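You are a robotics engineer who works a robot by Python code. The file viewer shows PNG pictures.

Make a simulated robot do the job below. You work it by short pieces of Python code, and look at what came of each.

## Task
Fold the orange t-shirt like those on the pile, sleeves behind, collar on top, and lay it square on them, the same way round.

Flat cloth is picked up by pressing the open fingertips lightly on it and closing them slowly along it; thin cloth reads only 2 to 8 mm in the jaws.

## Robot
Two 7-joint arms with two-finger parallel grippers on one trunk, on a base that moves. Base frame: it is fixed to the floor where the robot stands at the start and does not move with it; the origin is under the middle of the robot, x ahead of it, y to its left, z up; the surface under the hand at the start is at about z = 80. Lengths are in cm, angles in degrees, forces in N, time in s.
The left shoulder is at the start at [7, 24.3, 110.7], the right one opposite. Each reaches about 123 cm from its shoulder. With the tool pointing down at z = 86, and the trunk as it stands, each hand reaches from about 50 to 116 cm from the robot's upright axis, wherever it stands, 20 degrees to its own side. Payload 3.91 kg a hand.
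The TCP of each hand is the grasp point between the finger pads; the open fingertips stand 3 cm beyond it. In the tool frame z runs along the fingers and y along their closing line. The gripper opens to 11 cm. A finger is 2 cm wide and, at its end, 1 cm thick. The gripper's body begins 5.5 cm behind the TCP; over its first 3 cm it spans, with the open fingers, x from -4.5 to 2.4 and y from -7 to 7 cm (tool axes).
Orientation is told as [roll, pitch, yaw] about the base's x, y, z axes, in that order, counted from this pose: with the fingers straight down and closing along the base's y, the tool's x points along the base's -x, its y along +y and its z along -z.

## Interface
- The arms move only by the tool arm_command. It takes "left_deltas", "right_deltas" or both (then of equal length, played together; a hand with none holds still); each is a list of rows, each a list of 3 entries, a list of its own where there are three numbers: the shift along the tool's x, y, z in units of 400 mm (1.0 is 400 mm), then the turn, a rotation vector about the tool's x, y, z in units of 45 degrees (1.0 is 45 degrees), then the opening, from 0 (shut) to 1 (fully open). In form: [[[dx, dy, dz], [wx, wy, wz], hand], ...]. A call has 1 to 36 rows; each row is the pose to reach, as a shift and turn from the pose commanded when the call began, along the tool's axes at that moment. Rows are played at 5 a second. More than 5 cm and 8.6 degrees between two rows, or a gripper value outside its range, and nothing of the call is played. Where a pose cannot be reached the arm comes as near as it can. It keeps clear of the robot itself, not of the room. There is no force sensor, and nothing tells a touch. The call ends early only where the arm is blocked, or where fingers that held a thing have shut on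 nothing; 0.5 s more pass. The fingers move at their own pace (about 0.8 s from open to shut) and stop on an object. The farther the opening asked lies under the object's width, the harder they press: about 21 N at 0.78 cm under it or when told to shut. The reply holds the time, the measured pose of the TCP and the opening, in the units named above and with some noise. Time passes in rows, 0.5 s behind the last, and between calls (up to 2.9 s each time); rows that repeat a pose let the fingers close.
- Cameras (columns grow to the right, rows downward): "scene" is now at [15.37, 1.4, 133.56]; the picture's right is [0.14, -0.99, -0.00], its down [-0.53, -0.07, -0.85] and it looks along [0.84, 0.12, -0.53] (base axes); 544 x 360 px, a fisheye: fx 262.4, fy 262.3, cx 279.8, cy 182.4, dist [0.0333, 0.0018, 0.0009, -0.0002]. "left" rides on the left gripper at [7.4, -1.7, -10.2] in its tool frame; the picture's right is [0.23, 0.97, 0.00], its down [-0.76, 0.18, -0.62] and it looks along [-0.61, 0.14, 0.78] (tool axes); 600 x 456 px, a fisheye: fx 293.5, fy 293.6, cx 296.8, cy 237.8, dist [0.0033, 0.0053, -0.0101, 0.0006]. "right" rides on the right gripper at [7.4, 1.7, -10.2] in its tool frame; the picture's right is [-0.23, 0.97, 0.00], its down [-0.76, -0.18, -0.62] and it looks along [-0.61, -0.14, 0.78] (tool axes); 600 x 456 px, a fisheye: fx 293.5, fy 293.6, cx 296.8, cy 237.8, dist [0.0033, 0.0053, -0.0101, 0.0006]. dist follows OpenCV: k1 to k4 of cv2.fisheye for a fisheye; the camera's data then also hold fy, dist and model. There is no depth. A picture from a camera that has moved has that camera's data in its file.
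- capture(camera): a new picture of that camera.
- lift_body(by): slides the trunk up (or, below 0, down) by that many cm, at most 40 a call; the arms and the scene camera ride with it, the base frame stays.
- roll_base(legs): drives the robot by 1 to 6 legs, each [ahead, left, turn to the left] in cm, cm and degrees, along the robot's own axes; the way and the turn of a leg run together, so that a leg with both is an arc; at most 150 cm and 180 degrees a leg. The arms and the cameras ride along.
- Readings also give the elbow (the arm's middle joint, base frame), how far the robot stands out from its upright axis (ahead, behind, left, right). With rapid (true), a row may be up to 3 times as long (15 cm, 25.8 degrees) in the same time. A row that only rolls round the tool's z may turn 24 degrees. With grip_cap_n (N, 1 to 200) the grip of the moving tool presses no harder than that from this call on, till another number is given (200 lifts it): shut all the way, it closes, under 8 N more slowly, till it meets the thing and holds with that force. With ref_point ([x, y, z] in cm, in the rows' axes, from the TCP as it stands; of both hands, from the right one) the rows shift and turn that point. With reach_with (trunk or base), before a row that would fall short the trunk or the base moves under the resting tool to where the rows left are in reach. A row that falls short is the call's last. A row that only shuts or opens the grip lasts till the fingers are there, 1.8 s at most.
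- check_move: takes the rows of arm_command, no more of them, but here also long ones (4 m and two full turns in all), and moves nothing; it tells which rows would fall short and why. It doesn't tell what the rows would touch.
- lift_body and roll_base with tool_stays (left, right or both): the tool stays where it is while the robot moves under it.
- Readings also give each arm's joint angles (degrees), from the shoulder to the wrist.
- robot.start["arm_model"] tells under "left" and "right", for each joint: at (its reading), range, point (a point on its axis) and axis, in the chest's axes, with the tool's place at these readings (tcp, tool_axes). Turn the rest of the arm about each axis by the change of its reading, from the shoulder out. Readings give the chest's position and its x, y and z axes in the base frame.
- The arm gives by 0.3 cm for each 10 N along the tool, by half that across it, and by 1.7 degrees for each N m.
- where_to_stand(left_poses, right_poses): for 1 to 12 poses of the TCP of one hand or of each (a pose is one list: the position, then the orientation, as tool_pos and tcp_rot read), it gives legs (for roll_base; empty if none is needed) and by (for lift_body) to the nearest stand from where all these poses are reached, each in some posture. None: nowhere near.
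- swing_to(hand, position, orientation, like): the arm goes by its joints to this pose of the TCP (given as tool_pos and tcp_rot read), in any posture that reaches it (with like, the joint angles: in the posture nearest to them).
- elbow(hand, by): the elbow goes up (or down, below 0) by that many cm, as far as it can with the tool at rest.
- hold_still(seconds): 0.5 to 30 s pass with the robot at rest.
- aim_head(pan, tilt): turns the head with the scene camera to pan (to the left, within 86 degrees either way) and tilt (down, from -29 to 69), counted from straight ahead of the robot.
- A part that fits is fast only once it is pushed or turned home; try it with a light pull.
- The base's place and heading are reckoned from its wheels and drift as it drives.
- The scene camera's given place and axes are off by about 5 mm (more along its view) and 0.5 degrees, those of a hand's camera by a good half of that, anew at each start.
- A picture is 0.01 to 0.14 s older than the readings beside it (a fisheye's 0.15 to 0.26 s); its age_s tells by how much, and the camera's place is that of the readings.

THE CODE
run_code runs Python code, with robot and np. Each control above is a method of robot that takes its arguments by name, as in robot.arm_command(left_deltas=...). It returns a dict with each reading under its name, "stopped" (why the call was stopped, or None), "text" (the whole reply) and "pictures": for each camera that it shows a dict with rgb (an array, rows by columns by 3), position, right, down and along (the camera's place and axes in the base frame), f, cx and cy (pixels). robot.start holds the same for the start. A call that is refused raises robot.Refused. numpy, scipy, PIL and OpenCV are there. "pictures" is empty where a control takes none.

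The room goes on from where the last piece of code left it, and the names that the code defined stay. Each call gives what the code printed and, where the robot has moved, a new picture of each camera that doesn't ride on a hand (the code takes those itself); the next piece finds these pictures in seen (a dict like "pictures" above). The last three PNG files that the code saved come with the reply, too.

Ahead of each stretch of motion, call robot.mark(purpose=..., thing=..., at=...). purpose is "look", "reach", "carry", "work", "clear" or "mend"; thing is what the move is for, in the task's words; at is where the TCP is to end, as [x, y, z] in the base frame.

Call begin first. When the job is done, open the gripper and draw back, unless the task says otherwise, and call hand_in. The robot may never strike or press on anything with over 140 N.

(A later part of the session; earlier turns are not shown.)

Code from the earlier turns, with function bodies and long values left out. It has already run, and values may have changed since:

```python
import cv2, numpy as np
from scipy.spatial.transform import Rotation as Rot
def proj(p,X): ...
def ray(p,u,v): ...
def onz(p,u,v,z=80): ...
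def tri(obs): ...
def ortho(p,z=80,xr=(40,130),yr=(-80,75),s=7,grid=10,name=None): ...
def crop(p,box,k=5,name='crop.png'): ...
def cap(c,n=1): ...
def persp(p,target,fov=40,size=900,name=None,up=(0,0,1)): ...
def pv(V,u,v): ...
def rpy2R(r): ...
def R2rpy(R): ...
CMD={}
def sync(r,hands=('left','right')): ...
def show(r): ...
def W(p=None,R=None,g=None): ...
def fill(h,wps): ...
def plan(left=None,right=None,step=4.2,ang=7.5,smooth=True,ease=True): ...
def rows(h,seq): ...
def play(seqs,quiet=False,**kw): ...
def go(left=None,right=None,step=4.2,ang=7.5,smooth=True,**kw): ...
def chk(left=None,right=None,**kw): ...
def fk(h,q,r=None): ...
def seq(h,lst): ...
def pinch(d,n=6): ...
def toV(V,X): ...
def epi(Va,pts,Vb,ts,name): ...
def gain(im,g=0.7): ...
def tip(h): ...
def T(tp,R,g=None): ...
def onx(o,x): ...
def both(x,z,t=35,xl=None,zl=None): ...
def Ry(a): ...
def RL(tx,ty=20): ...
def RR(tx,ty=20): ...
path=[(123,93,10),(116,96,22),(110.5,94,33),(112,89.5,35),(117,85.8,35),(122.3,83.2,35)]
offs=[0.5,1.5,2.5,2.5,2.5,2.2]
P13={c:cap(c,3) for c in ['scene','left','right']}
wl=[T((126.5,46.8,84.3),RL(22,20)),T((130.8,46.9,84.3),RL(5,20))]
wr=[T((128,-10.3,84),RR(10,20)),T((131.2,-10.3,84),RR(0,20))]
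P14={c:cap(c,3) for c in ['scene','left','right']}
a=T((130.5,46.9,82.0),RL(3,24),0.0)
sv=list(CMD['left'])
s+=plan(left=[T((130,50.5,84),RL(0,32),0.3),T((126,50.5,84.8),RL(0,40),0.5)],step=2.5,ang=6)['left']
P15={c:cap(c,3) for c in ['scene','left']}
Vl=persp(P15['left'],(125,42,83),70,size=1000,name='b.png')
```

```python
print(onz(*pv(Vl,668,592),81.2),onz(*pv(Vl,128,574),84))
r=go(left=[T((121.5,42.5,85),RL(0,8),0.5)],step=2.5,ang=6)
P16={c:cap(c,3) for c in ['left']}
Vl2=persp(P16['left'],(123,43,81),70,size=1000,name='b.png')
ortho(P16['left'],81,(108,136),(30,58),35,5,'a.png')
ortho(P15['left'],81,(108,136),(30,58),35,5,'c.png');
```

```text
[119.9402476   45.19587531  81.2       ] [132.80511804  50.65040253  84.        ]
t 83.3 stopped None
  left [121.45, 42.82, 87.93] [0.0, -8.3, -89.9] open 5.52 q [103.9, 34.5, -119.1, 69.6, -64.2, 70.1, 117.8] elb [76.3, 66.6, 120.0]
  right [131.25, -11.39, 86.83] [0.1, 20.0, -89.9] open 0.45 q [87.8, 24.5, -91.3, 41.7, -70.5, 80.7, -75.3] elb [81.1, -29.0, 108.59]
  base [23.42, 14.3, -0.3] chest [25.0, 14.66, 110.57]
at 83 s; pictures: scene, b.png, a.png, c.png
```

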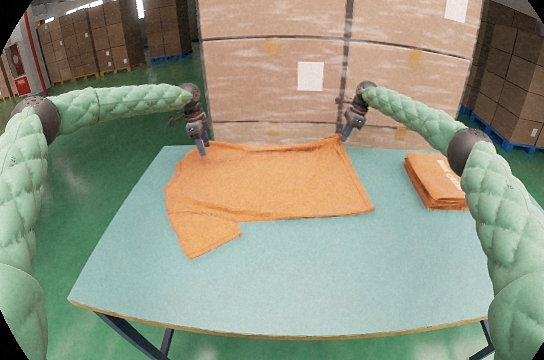

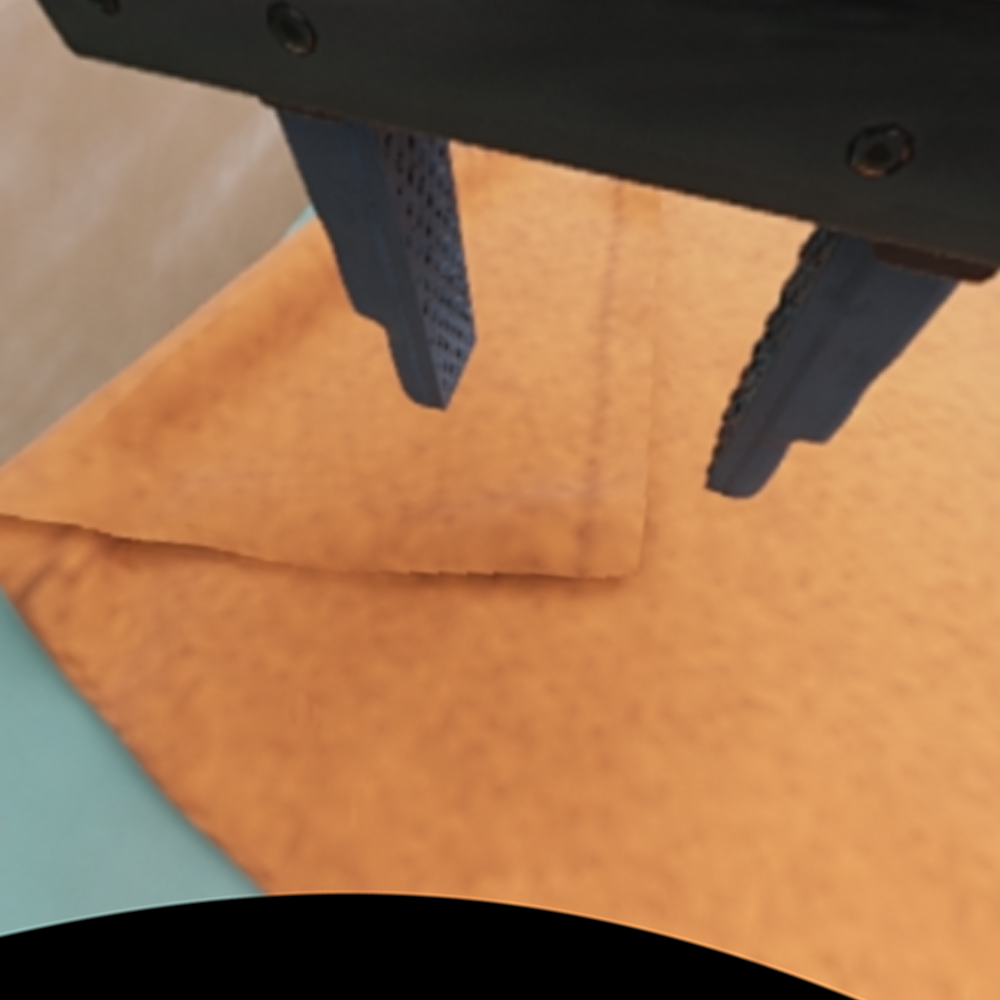

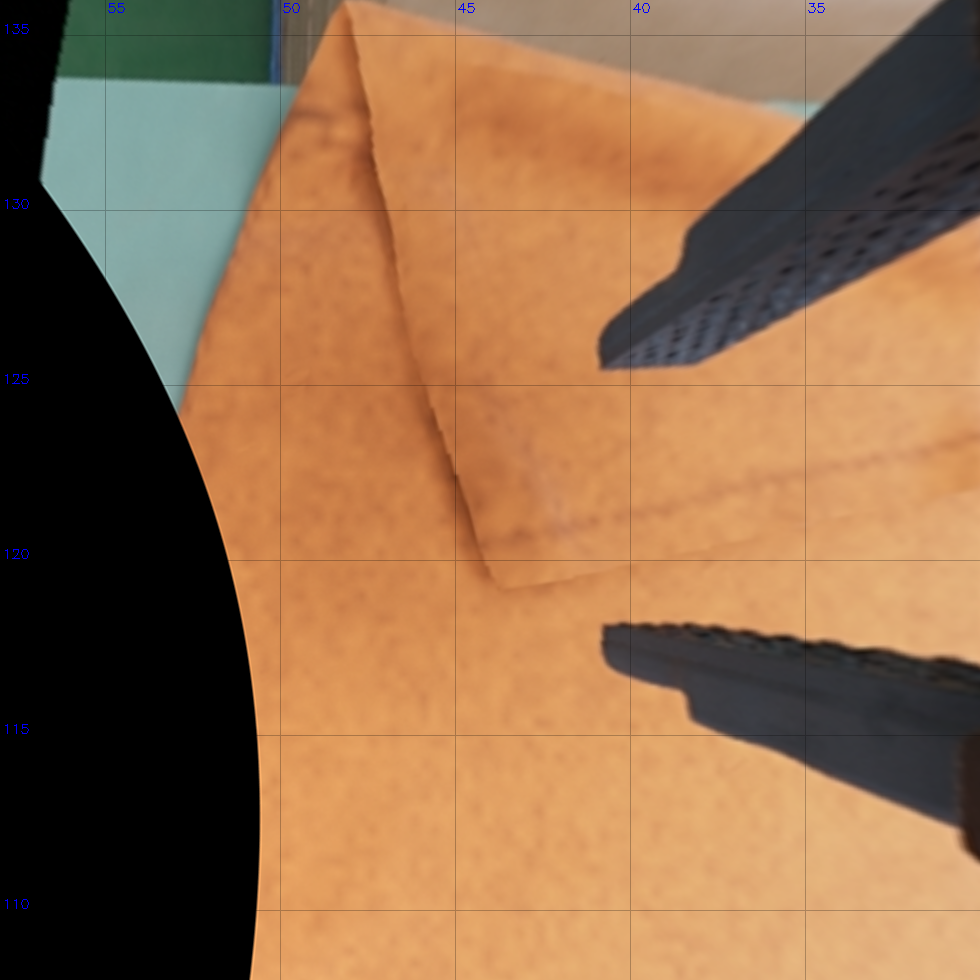

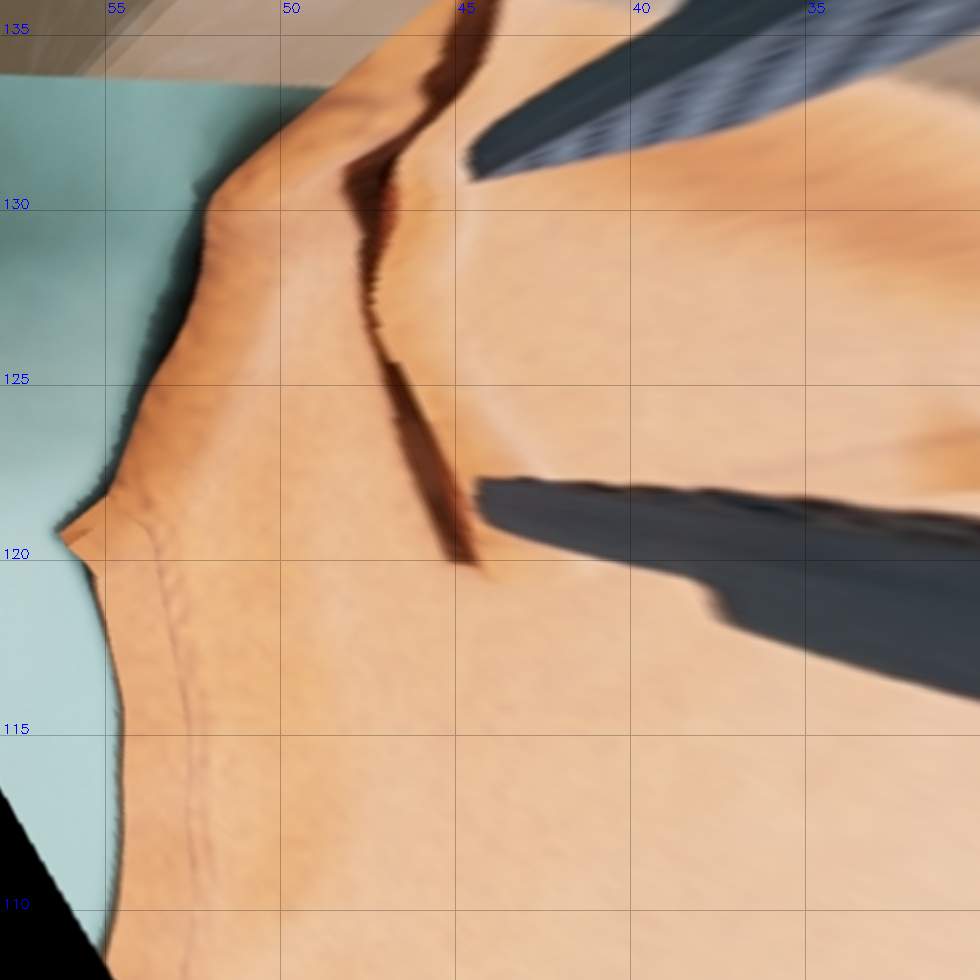

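```python
robot.mark(purpose='reach',thing='far sleeve of the orange t-shirt',at=[121.8,42.4,83.7])
wl=[T((121.8,42.4,83),(0,0,-208),0.86)]
chk(left=wl)
r=go(left=wl,ang=7.6)
P17={c:cap(c,4) for c in ['left']}
def sweep(pa,pb,xr,yr,zs,s=12,win=21):
    best=[]
    for z in zs:
        A=ortho(pa,z,xr,yr,s,0).astype(np.float32).mean(2); B=ortho(pb,z,xr,yr,s,0).astype(np.float32).mean(2)
        f=lambda I: cv2.GaussianBlur(I,(0,0),0.9)-cv2.GaussianBlur(I,(0,0),4)
        A=f(A);B=f(B); g=lambda I: cv2.GaussianBlur(I,(0,0),win/3)
        best.append(g(A*B)/np.sqrt(g(A*A)*g(B*B)+1e-6))
    best=np.array(best); return np.array(zs)[best.argmax(0)],best.max(0)
xr,yr_=(114,130),(34,50)
Z,C=sweep(P16['left'],P17['left'],xr,yr_,np.arange(79.8,82.6,0.05))
np.set_printoptions(linewidth=200,suppress=True)
print('   y',list(range(49,34,-1)))
for x in range(129,114,-1):
    print(x,' '.join((f"{Z[(xr[1]-x)*12,(yr_[1]-y)*12]-80:5.2f}" if C[(xr[1]-x)*12,(yr_[1]-y)*12]>0.55 else '    .') for y in range(49,34,-1)))
ortho(P17['left'],81,(108,136),(30,58),35,5,'a.png');
```

```text
16 every row is in reach
t 87.0 stopped None
  left [121.75, 42.29, 86.04] [-0.1, -0.1, 152.1] open 9.33 q [99.3, 33.5, -112.3, 69.1, -76.9, 76.5, 5.0] elb [77.4, 65.6, 116.7]
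  right [131.24, -11.39, 86.82] [0.1, 20.0, -89.9] open 0.45 q [87.9, 24.6, -91.3, 41.8, -70.5, 80.8, -75.2] elb [81.1, -29.0, 108.59]
  base [23.42, 14.3, -0.3] chest [25.01, 14.64, 110.47]
   y [49, 48, 47, 46, 45, 44, 43, 42, 41, 40, 39, 38, 37, 36, 35]
129     .  1.00  0.95  0.90     .     .     .     .     .     .     .     .     .     .     .
128     .     .  0.70  0.60     .     .     .     .     .     .     .     .     .     .     .
127     .     .  0.60  0.55     .     .     .     .     .     .     .     .     .     .     .
126     .     .     .  0.60     .     .     .     .     .     .     .     .     .     .     .
125     .     .     .  0.75     .     .     .     .     .     .     .     .     .     .     .
124     .     .     .     .  0.85     .     .     .     .     .     .     .     .     .     .
123     .     .     .     .  0.85     .     .     .     .     .     .     .     .     . -0.20
122     .     .     .     .  0.95     .     .     .     .     . -0.15     .     .     .     .
121     .     .     .     .  0.95     .     . -0.00 -0.15     .     .     .     .     .     .
120     .     .     .     .  0.85     .     .     .     .     .     .     .     .     .     .
119     .     .     .     .     .     .     .     .     .     .     .     .     .     .     .
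118     .     .     .     .     .     .     .     .     .     .     .     .     .     .     .
117     .     .     .     .     .     .     .     .     .     .     .     .     .     .     .
116     .     .     .     .     .     .     .     .     .     .     .  0.75     .     .     .
115     .     .     .     .     .     .     .     .     .     .     .     .     .     .     .
at 87 s; pictures: scene, a.png
```

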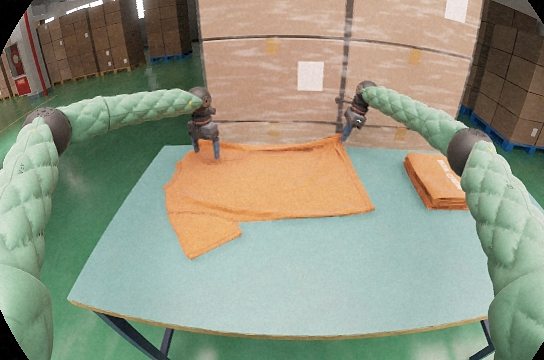

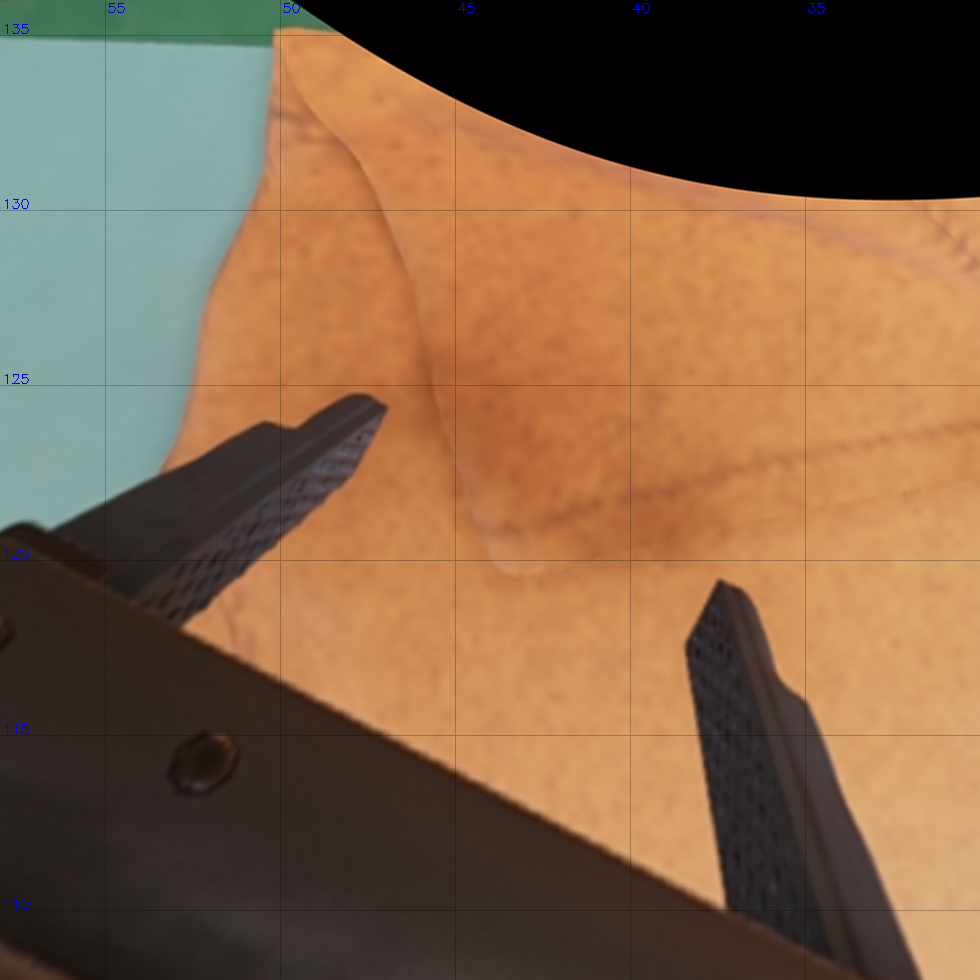

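```python
r=go(left=[T((121.8,42.3,80.4),(0,0,-208),0.84)],step=1.5,quiet=True)
p,R,g=CMD['left']
r=play({'left':[[p,R,g*(1-(i+1)/9)] for i in range(9)]+[[p,R,0]]})
P18={c:cap(c,2) for c in ['left']}
Vl2=persp(P18['left'],(121,42.5,81),70,size=1000,name='b.png')
```

```text
t 92.9 stopped None
  left [121.79, 42.23, 83.4] [0.1, 0.0, 151.9] open 0.84 q [97.8, 33.1, -113.0, 68.5, -77.0, 74.6, 4.6] elb [77.7, 65.3, 115.6]
  right [131.24, -11.37, 86.81] [0.1, 20.1, -89.9] open 0.45 q [87.8, 24.5, -91.3, 41.7, -70.5, 80.7, -75.3] elb [81.11, -28.9, 108.6]
  base [23.42, 14.3, -0.3] chest [24.98, 14.64, 110.57]
at 93 s; pictures: scene, b.png
```

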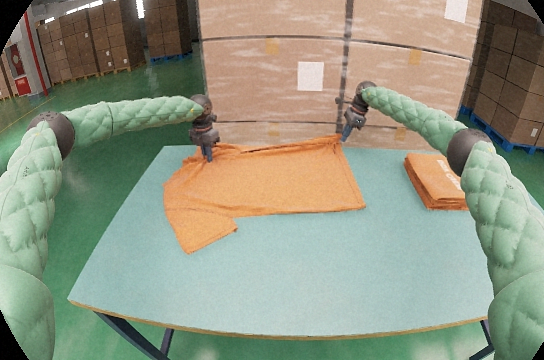

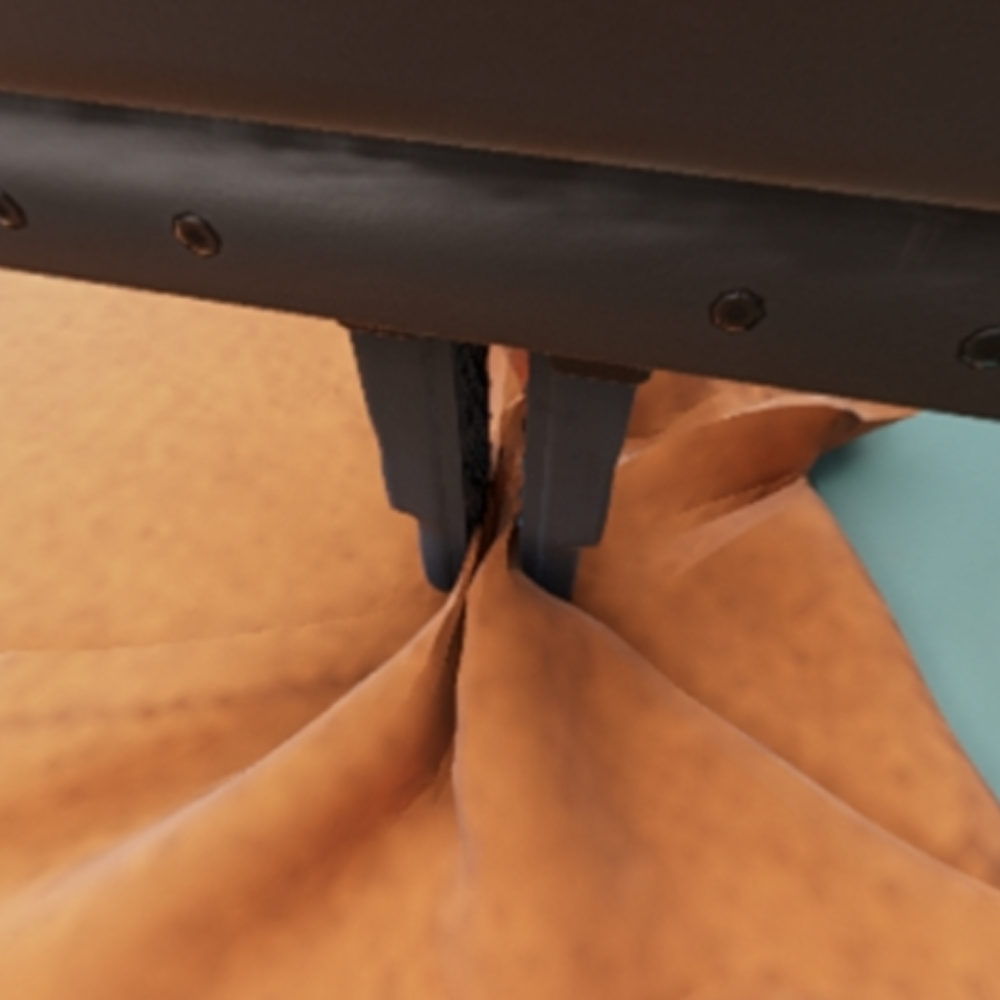

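```python
robot.mark(purpose='mend',thing='far sleeve of the orange t-shirt (body caught too; spread it again)',at=[121.8,42.3,83.4])
p,R,g=CMD['left']
r=play({'left':[[p,R,0.08+0.78*((i+1)/8)] for i in range(8)]})
P19={c:cap(c,2) for c in ['left','scene']}
Vl2=persp(P19['left'],(121,42.5,81),80,size=1000,name='b.png')
persp(P19['scene'],(114,20,82),56,size=1200,name='a.png');
```

```text
t 105.6 stopped None
  left [121.8, 42.29, 83.38] [0.0, -0.2, 151.9] open 9.39 q [97.8, 33.1, -113.0, 68.4, -77.0, 74.8, 4.6] elb [77.8, 65.3, 115.6]
  right [131.25, -11.39, 86.82] [0.1, 20.0, -89.9] open 0.45 q [87.8, 24.5, -91.3, 41.7, -70.5, 80.7, -75.3] elb [81.11, -28.9, 108.6]
  base [23.42, 14.3, -0.3] chest [24.99, 14.64, 110.57]
at 106 s; pictures: scene, b.png, a.png
```

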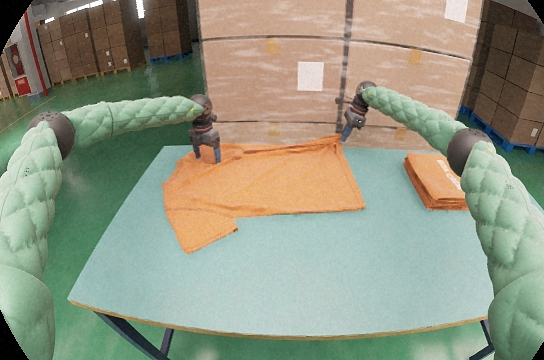

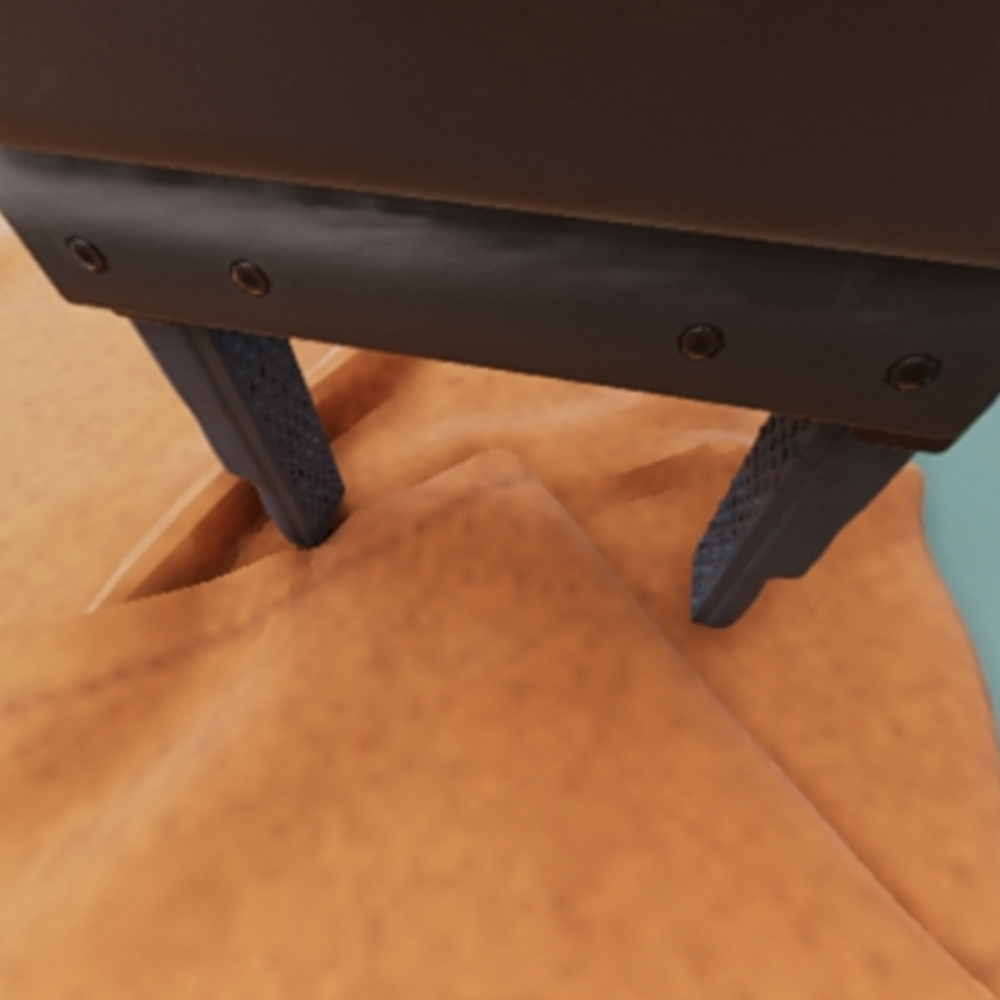

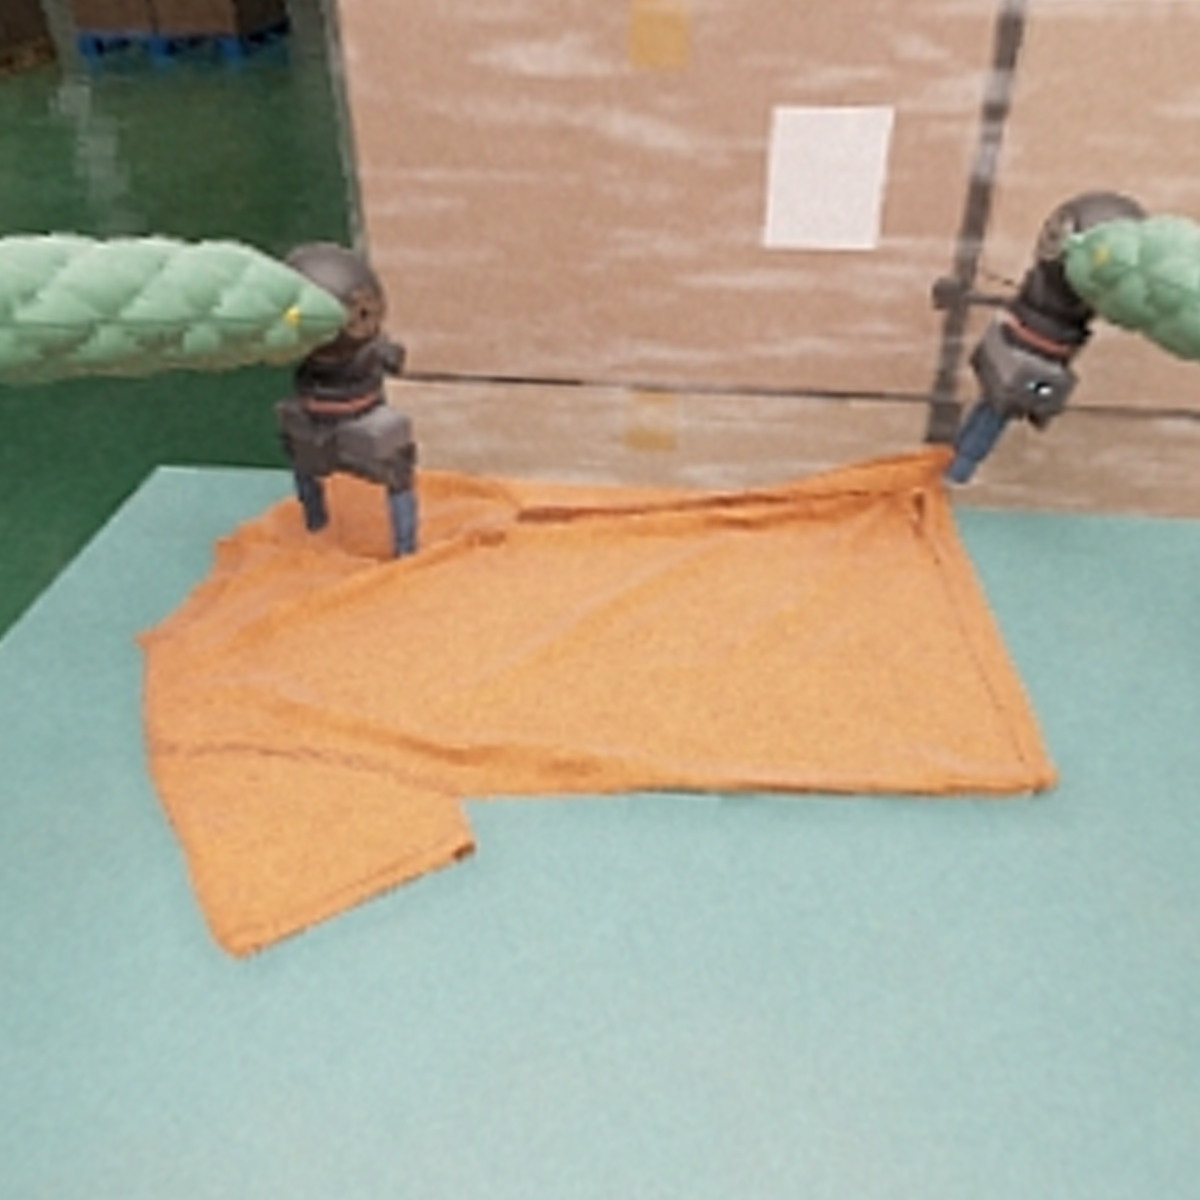

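```python
robot.mark(purpose='reach',thing='far sleeve of the orange t-shirt',at=[121.8,42.3,83.8])
p,R,g=CMD['left']; p=p+[0,0,0.42]
r=play({'left':[[p,R,g],[p,R,g]]+[[p,R,g-0.4*((i+1)/4)] for i in range(4)]})
P20={c:cap(c,2) for c in ['left']}
Vl2=persp(P20['left'],(121,42.5,81),80,size=1000,name='b.png')
```

```text
t 108.1 stopped None
  left [121.73, 42.24, 83.78] [0.0, 0.0, 151.9] open 5.01 q [98.1, 33.3, -112.9, 68.9, -77.2, 74.8, 4.8] elb [77.6, 65.5, 115.8]
  right [131.25, -11.39, 86.82] [0.1, 20.0, -89.9] open 0.45 q [87.8, 24.6, -91.3, 41.8, -70.5, 80.7, -75.3] elb [81.1, -29.0, 108.6]
  base [23.42, 14.3, -0.3] chest [25.02, 14.65, 110.57]
at 108 s; pictures: scene, b.png
```

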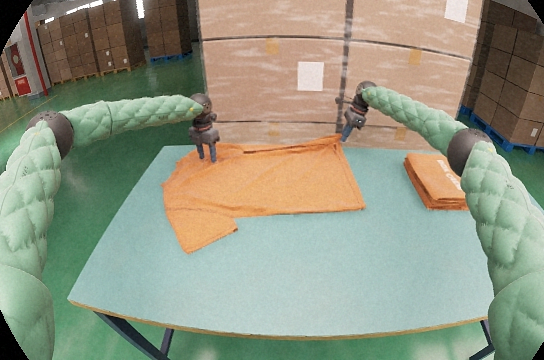

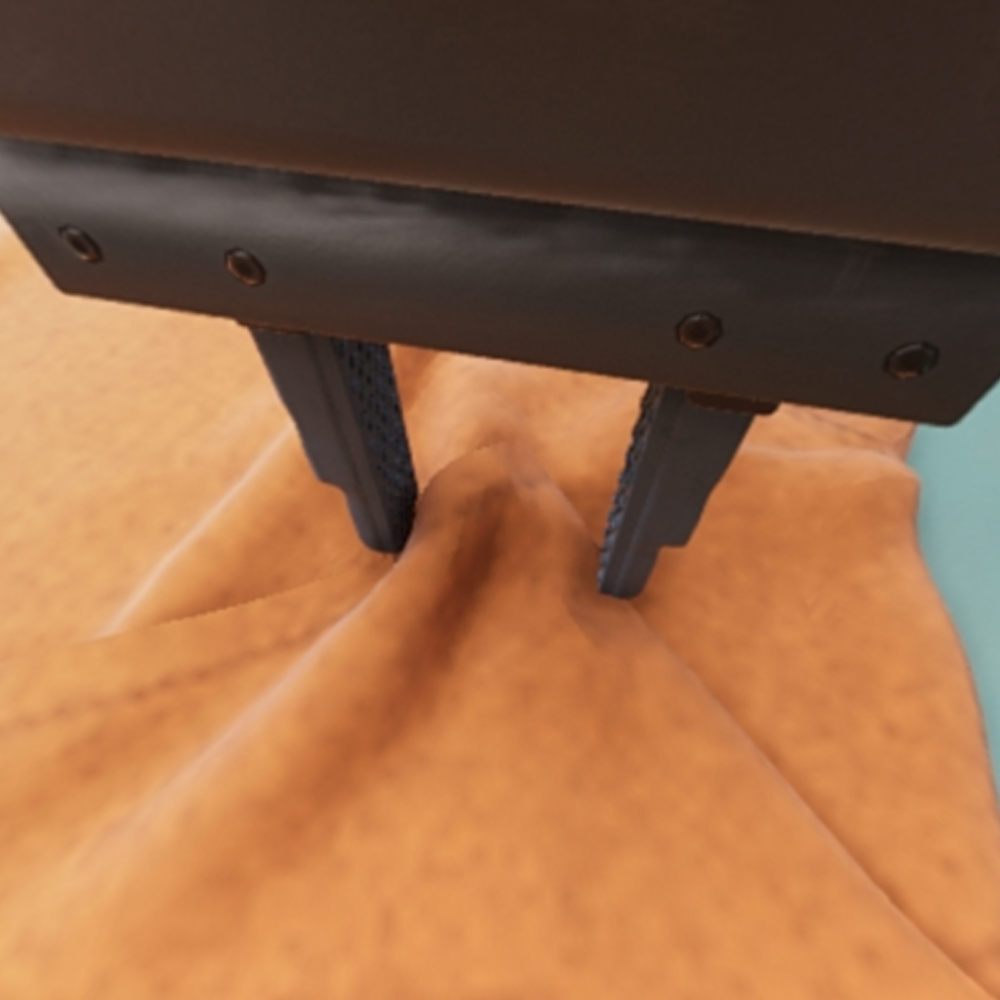

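```python
p,R,g=CMD['left']; ey=R[:,1]
s=[[p+ey*d,R,g] for d in (0.7,1.5,2.2)]
s+=[[p+ey*(2.2+0.45*i),R,g-0.9*i/11] for i in (1,2)]
r=play({'left':s})
P21={c:cap(c,2) for c in ['left']}
Vl2=persp(P21['left'],(120,40,81),80,size=1000,name='b.png')
```

```text
t 109.8 stopped None
  left [120.31, 39.52, 83.76] [0.0, -0.1, 151.9] open 3.0 q [98.4, 32.9, -112.8, 71.9, -77.7, 74.6, 8.1] elb [77.8, 65.2, 116.1]
  right [131.25, -11.39, 86.82] [0.1, 20.0, -89.9] open 0.45 q [87.8, 24.5, -91.3, 41.8, -70.5, 80.7, -75.3] elb [81.1, -29.0, 108.6]
  base [23.42, 14.3, -0.3] chest [25.01, 14.64, 110.57]
at 110 s; pictures: scene, b.png
```

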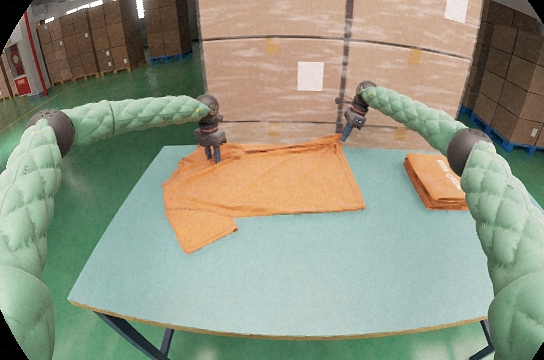

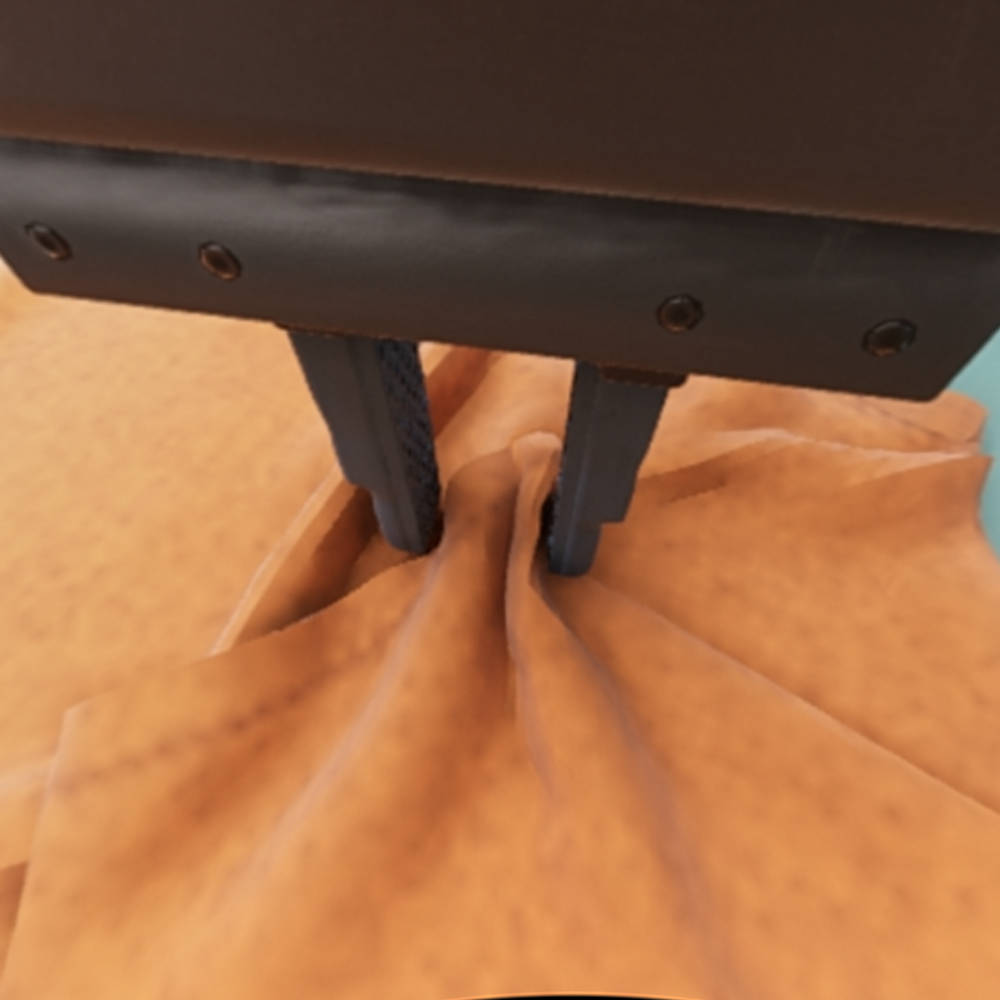

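```python
p,R,g=CMD['left']
s=[[p+ey*0.4*i+[0,0,0.05*i],R,max(0,g-0.8*i/11)] for i in (1,2,3)]
s+=[[s[-1][0],R,0],[s[-1][0],R,0]]
r=play({'left':s})
P22={c:cap(c,2) for c in ['left']}
Vl2=persp(P22['left'],(120,39,81),80,size=1000,name='b.png')
```

```text
t 115.9 stopped None
  left [119.73, 38.45, 83.9] [0.1, -0.2, 151.9] open 0.87 q [98.6, 32.7, -112.7, 73.0, -77.8, 74.7, 9.4] elb [77.8, 65.0, 116.3]
  right [131.25, -11.4, 86.82] [0.1, 20.0, -89.9] open 0.45 q [87.8, 24.5, -91.3, 41.8, -70.5, 80.7, -75.3] elb [81.1, -29.0, 108.6]
  base [23.42, 14.3, -0.3] chest [25.01, 14.63, 110.57]
at 116 s; pictures: scene, b.png
```

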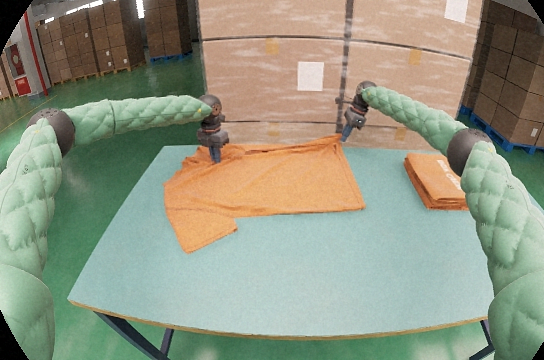

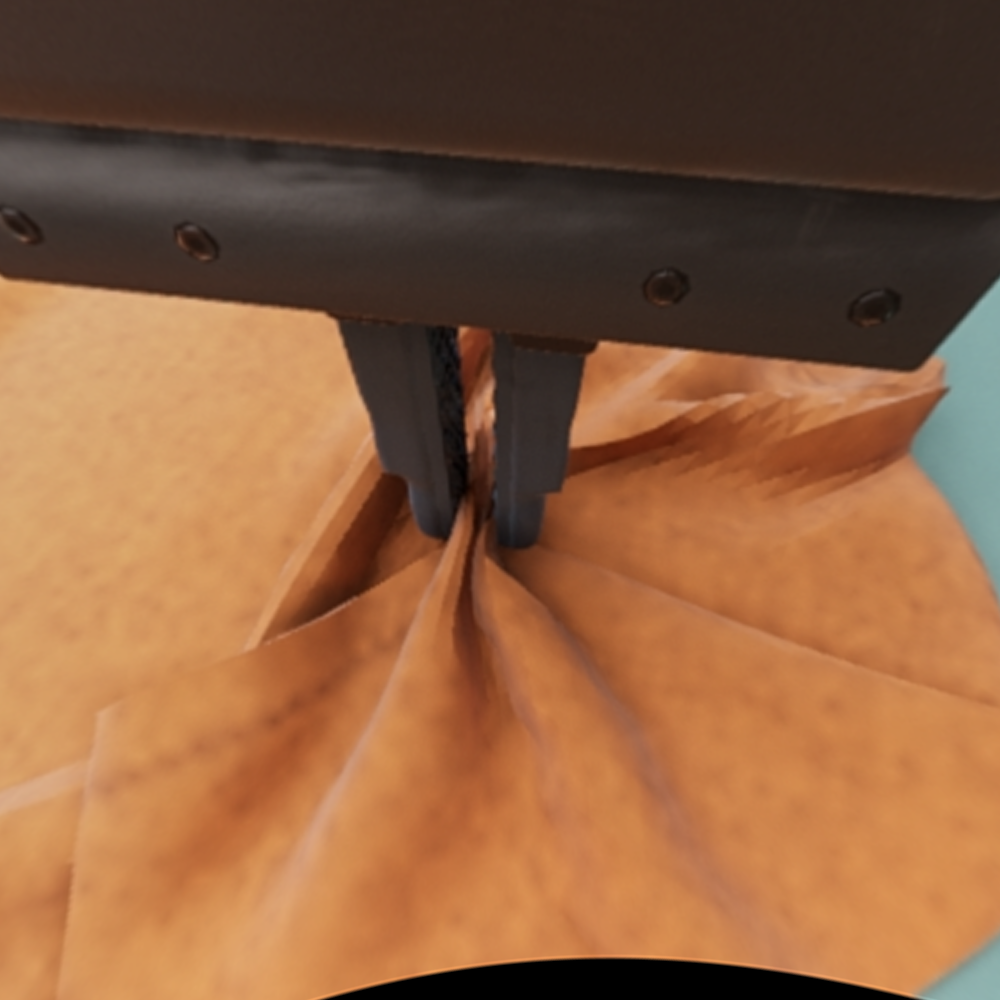

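```python
robot.mark(purpose='work',thing='far sleeve of the orange t-shirt (lift the cuff)',at=[120.5,39.5,88])
r=go(left=[T((120.5,39.5,85),(0,0,-205),0)],step=2)
P23={c:cap(c,3) for c in ['left','scene']}
Vl2=persp(P23['left'],(120,39,82),90,size=1000,name='b.png')
persp(P23['scene'],(120,38,82),30,size=1000,name='a.png');
```

```text
t 117.0 stopped None
  left [120.46, 39.49, 87.94] [0.1, 0.0, 155.1] open 0.84 q [101.2, 33.0, -112.9, 72.2, -76.0, 76.6, 11.0] elb [77.4, 65.3, 118.4]
  right [131.24, -11.42, 86.82] [0.1, 20.1, -89.9] open 0.45 q [87.8, 24.5, -91.3, 41.7, -70.5, 80.7, -75.3] elb [81.1, -29.0, 108.6]
  base [23.42, 14.3, -0.3] chest [24.99, 14.62, 110.58]
at 117 s; pictures: scene, b.png, a.png
```

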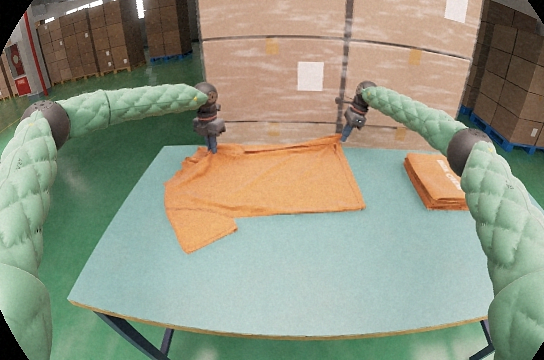

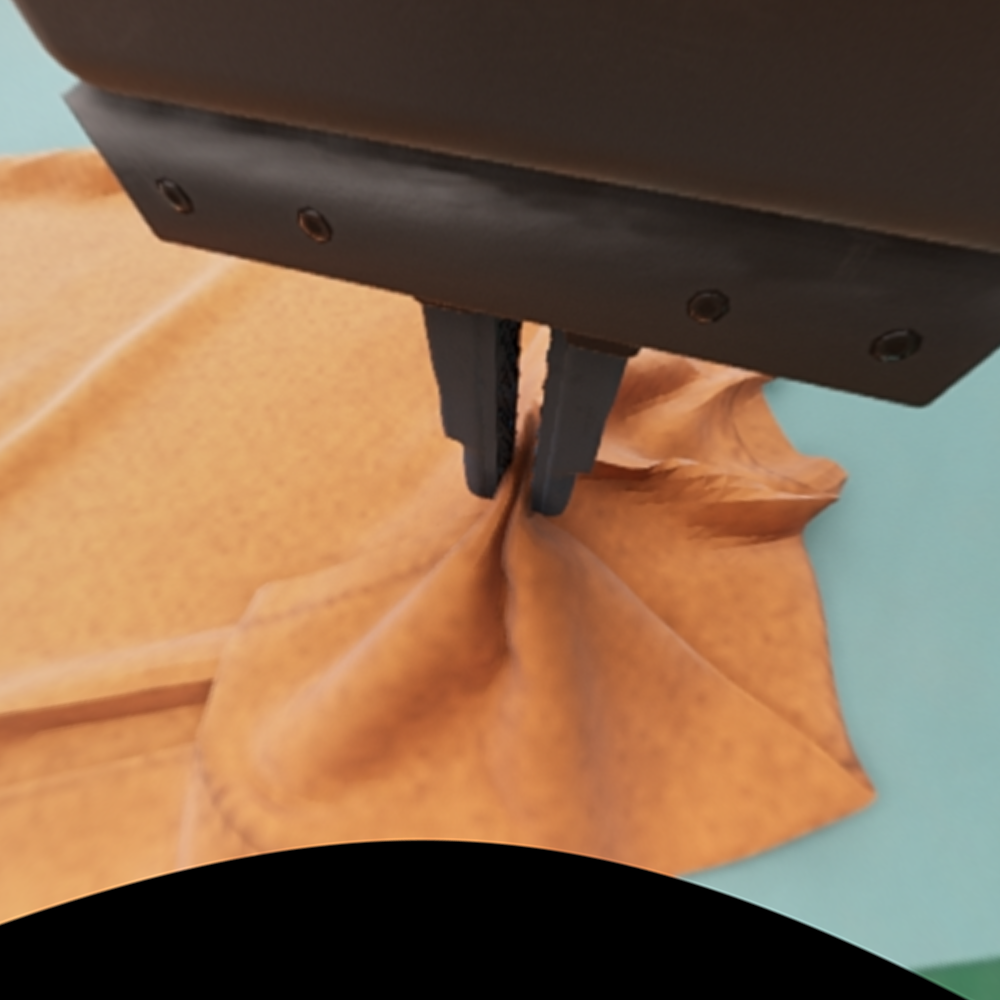

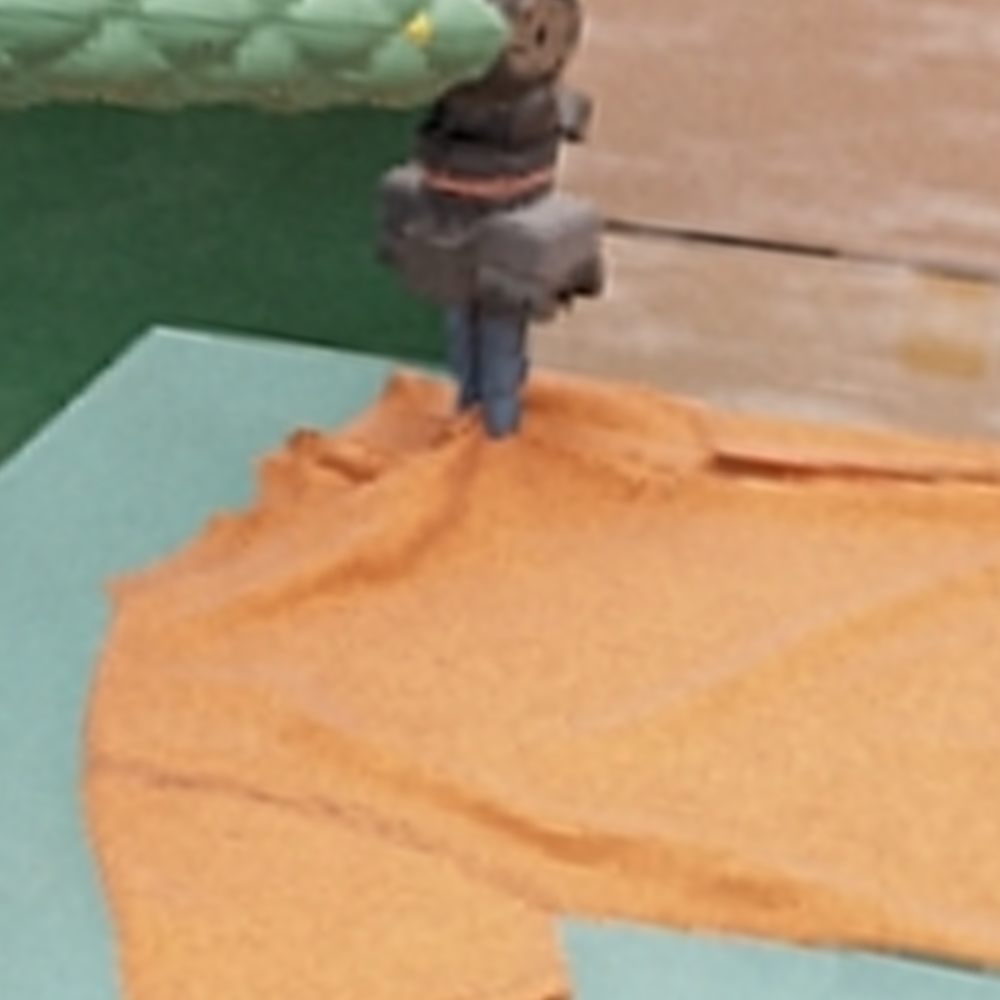

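```python
robot.mark(purpose='mend',thing='far sleeve of the orange t-shirt (let the body slip out)',at=[120.5,39.5,88.5])
p,R,g=CMD['left']
r=play({'left':[[p,R,0.125],[p,R,0.125],[p+[0,0,0.5],R,0.125]]})
P24={c:cap(c,3) for c in ['left','scene']}
Vl2=persp(P24['left'],(120,39,82),90,size=1000,name='b.png')
persp(P24['scene'],(120,38,82),30,size=1000,name='a.png');
```

```text
t 118.4 stopped None
  left [120.47, 39.47, 88.44] [0.2, 0.0, 155.1] open 1.35 q [101.4, 33.1, -112.7, 72.2, -75.8, 76.9, 11.0] elb [77.3, 65.3, 118.6]
  right [131.24, -11.4, 86.82] [0.1, 20.1, -89.9] open 0.45 q [87.8, 24.5, -91.3, 41.8, -70.5, 80.7, -75.3] elb [81.1, -29.0, 108.6]
  base [23.42, 14.3, -0.3] chest [25.0, 14.63, 110.58]
at 119 s; pictures: scene, b.png, a.png
```

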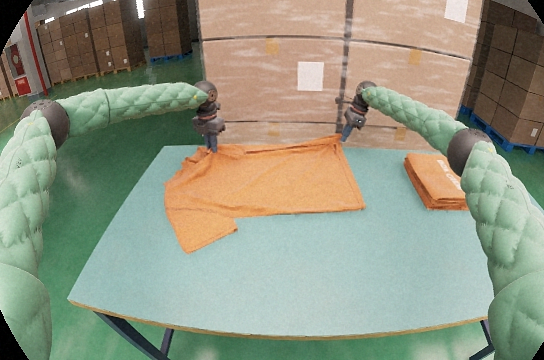

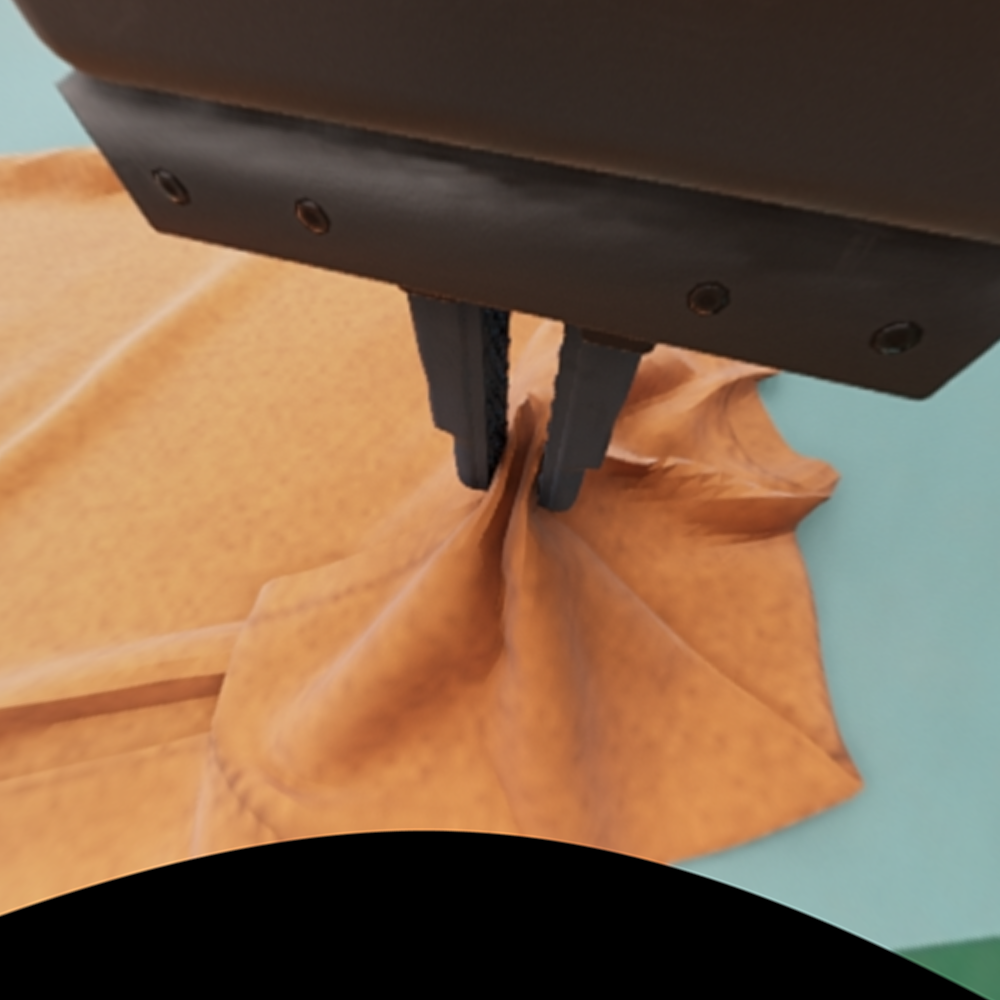

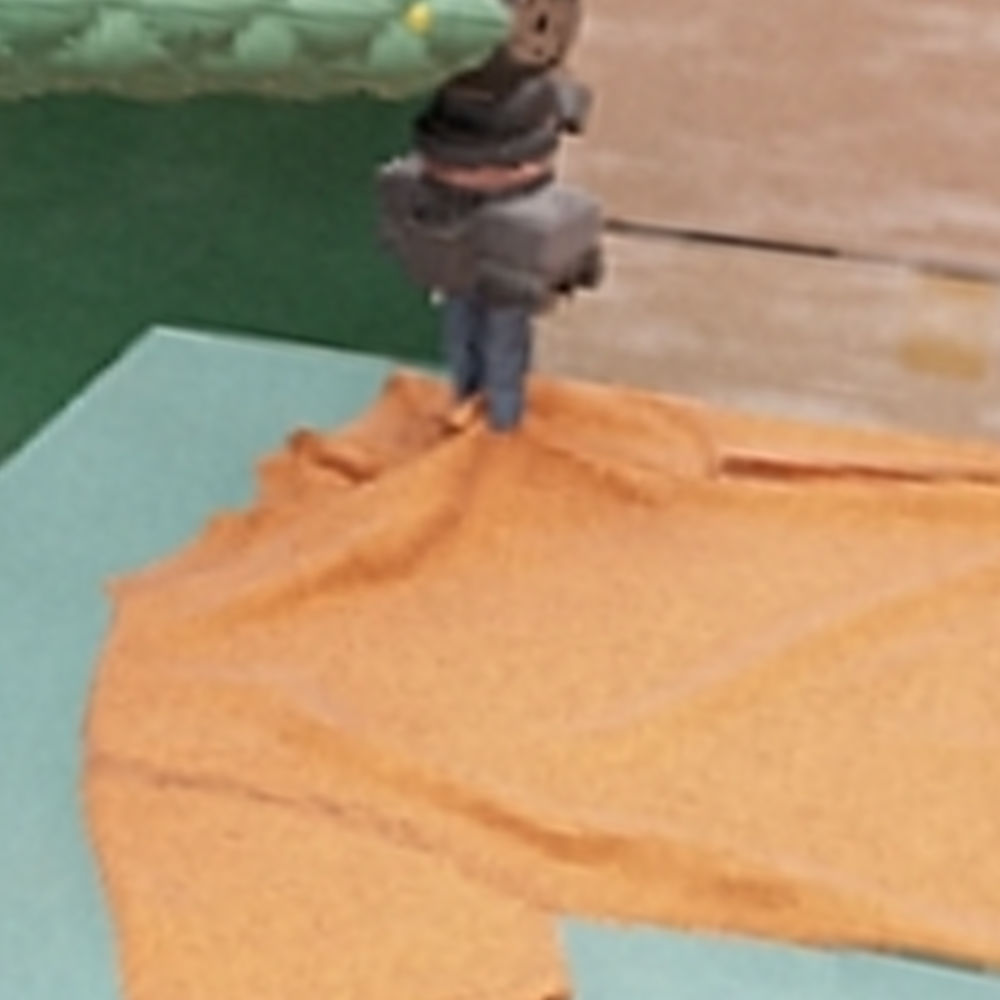

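```python
p,R,g=CMD['left']
r=play({'left':[[p+np.array([0.5,0.2,0.8])*i,R,0.125] for i in (1,2,3)]})
P24={c:cap(c,3) for c in ['left','scene']}
Vl2=persp(P24['left'],(121,39,84),90,size=1000,name='b.png')
persp(P24['scene'],(120,38,82),30,size=1000,name='a.png');
```

```text
t 119.6 stopped None
  left [121.97, 40.06, 90.84] [0.2, 0.0, 155.1] open 1.35 q [102.0, 32.2, -111.9, 69.1, -74.9, 78.9, 8.9] elb [77.6, 64.5, 119.2]
  right [131.25, -11.39, 86.81] [0.1, 20.0, -89.9] open 0.45 q [87.8, 24.5, -91.3, 41.8, -70.5, 80.7, -75.3] elb [81.1, -29.0, 108.6]
  base [23.42, 14.3, -0.3] chest [25.02, 14.63, 110.58]
at 120 s; pictures: scene, b.png, a.png
```

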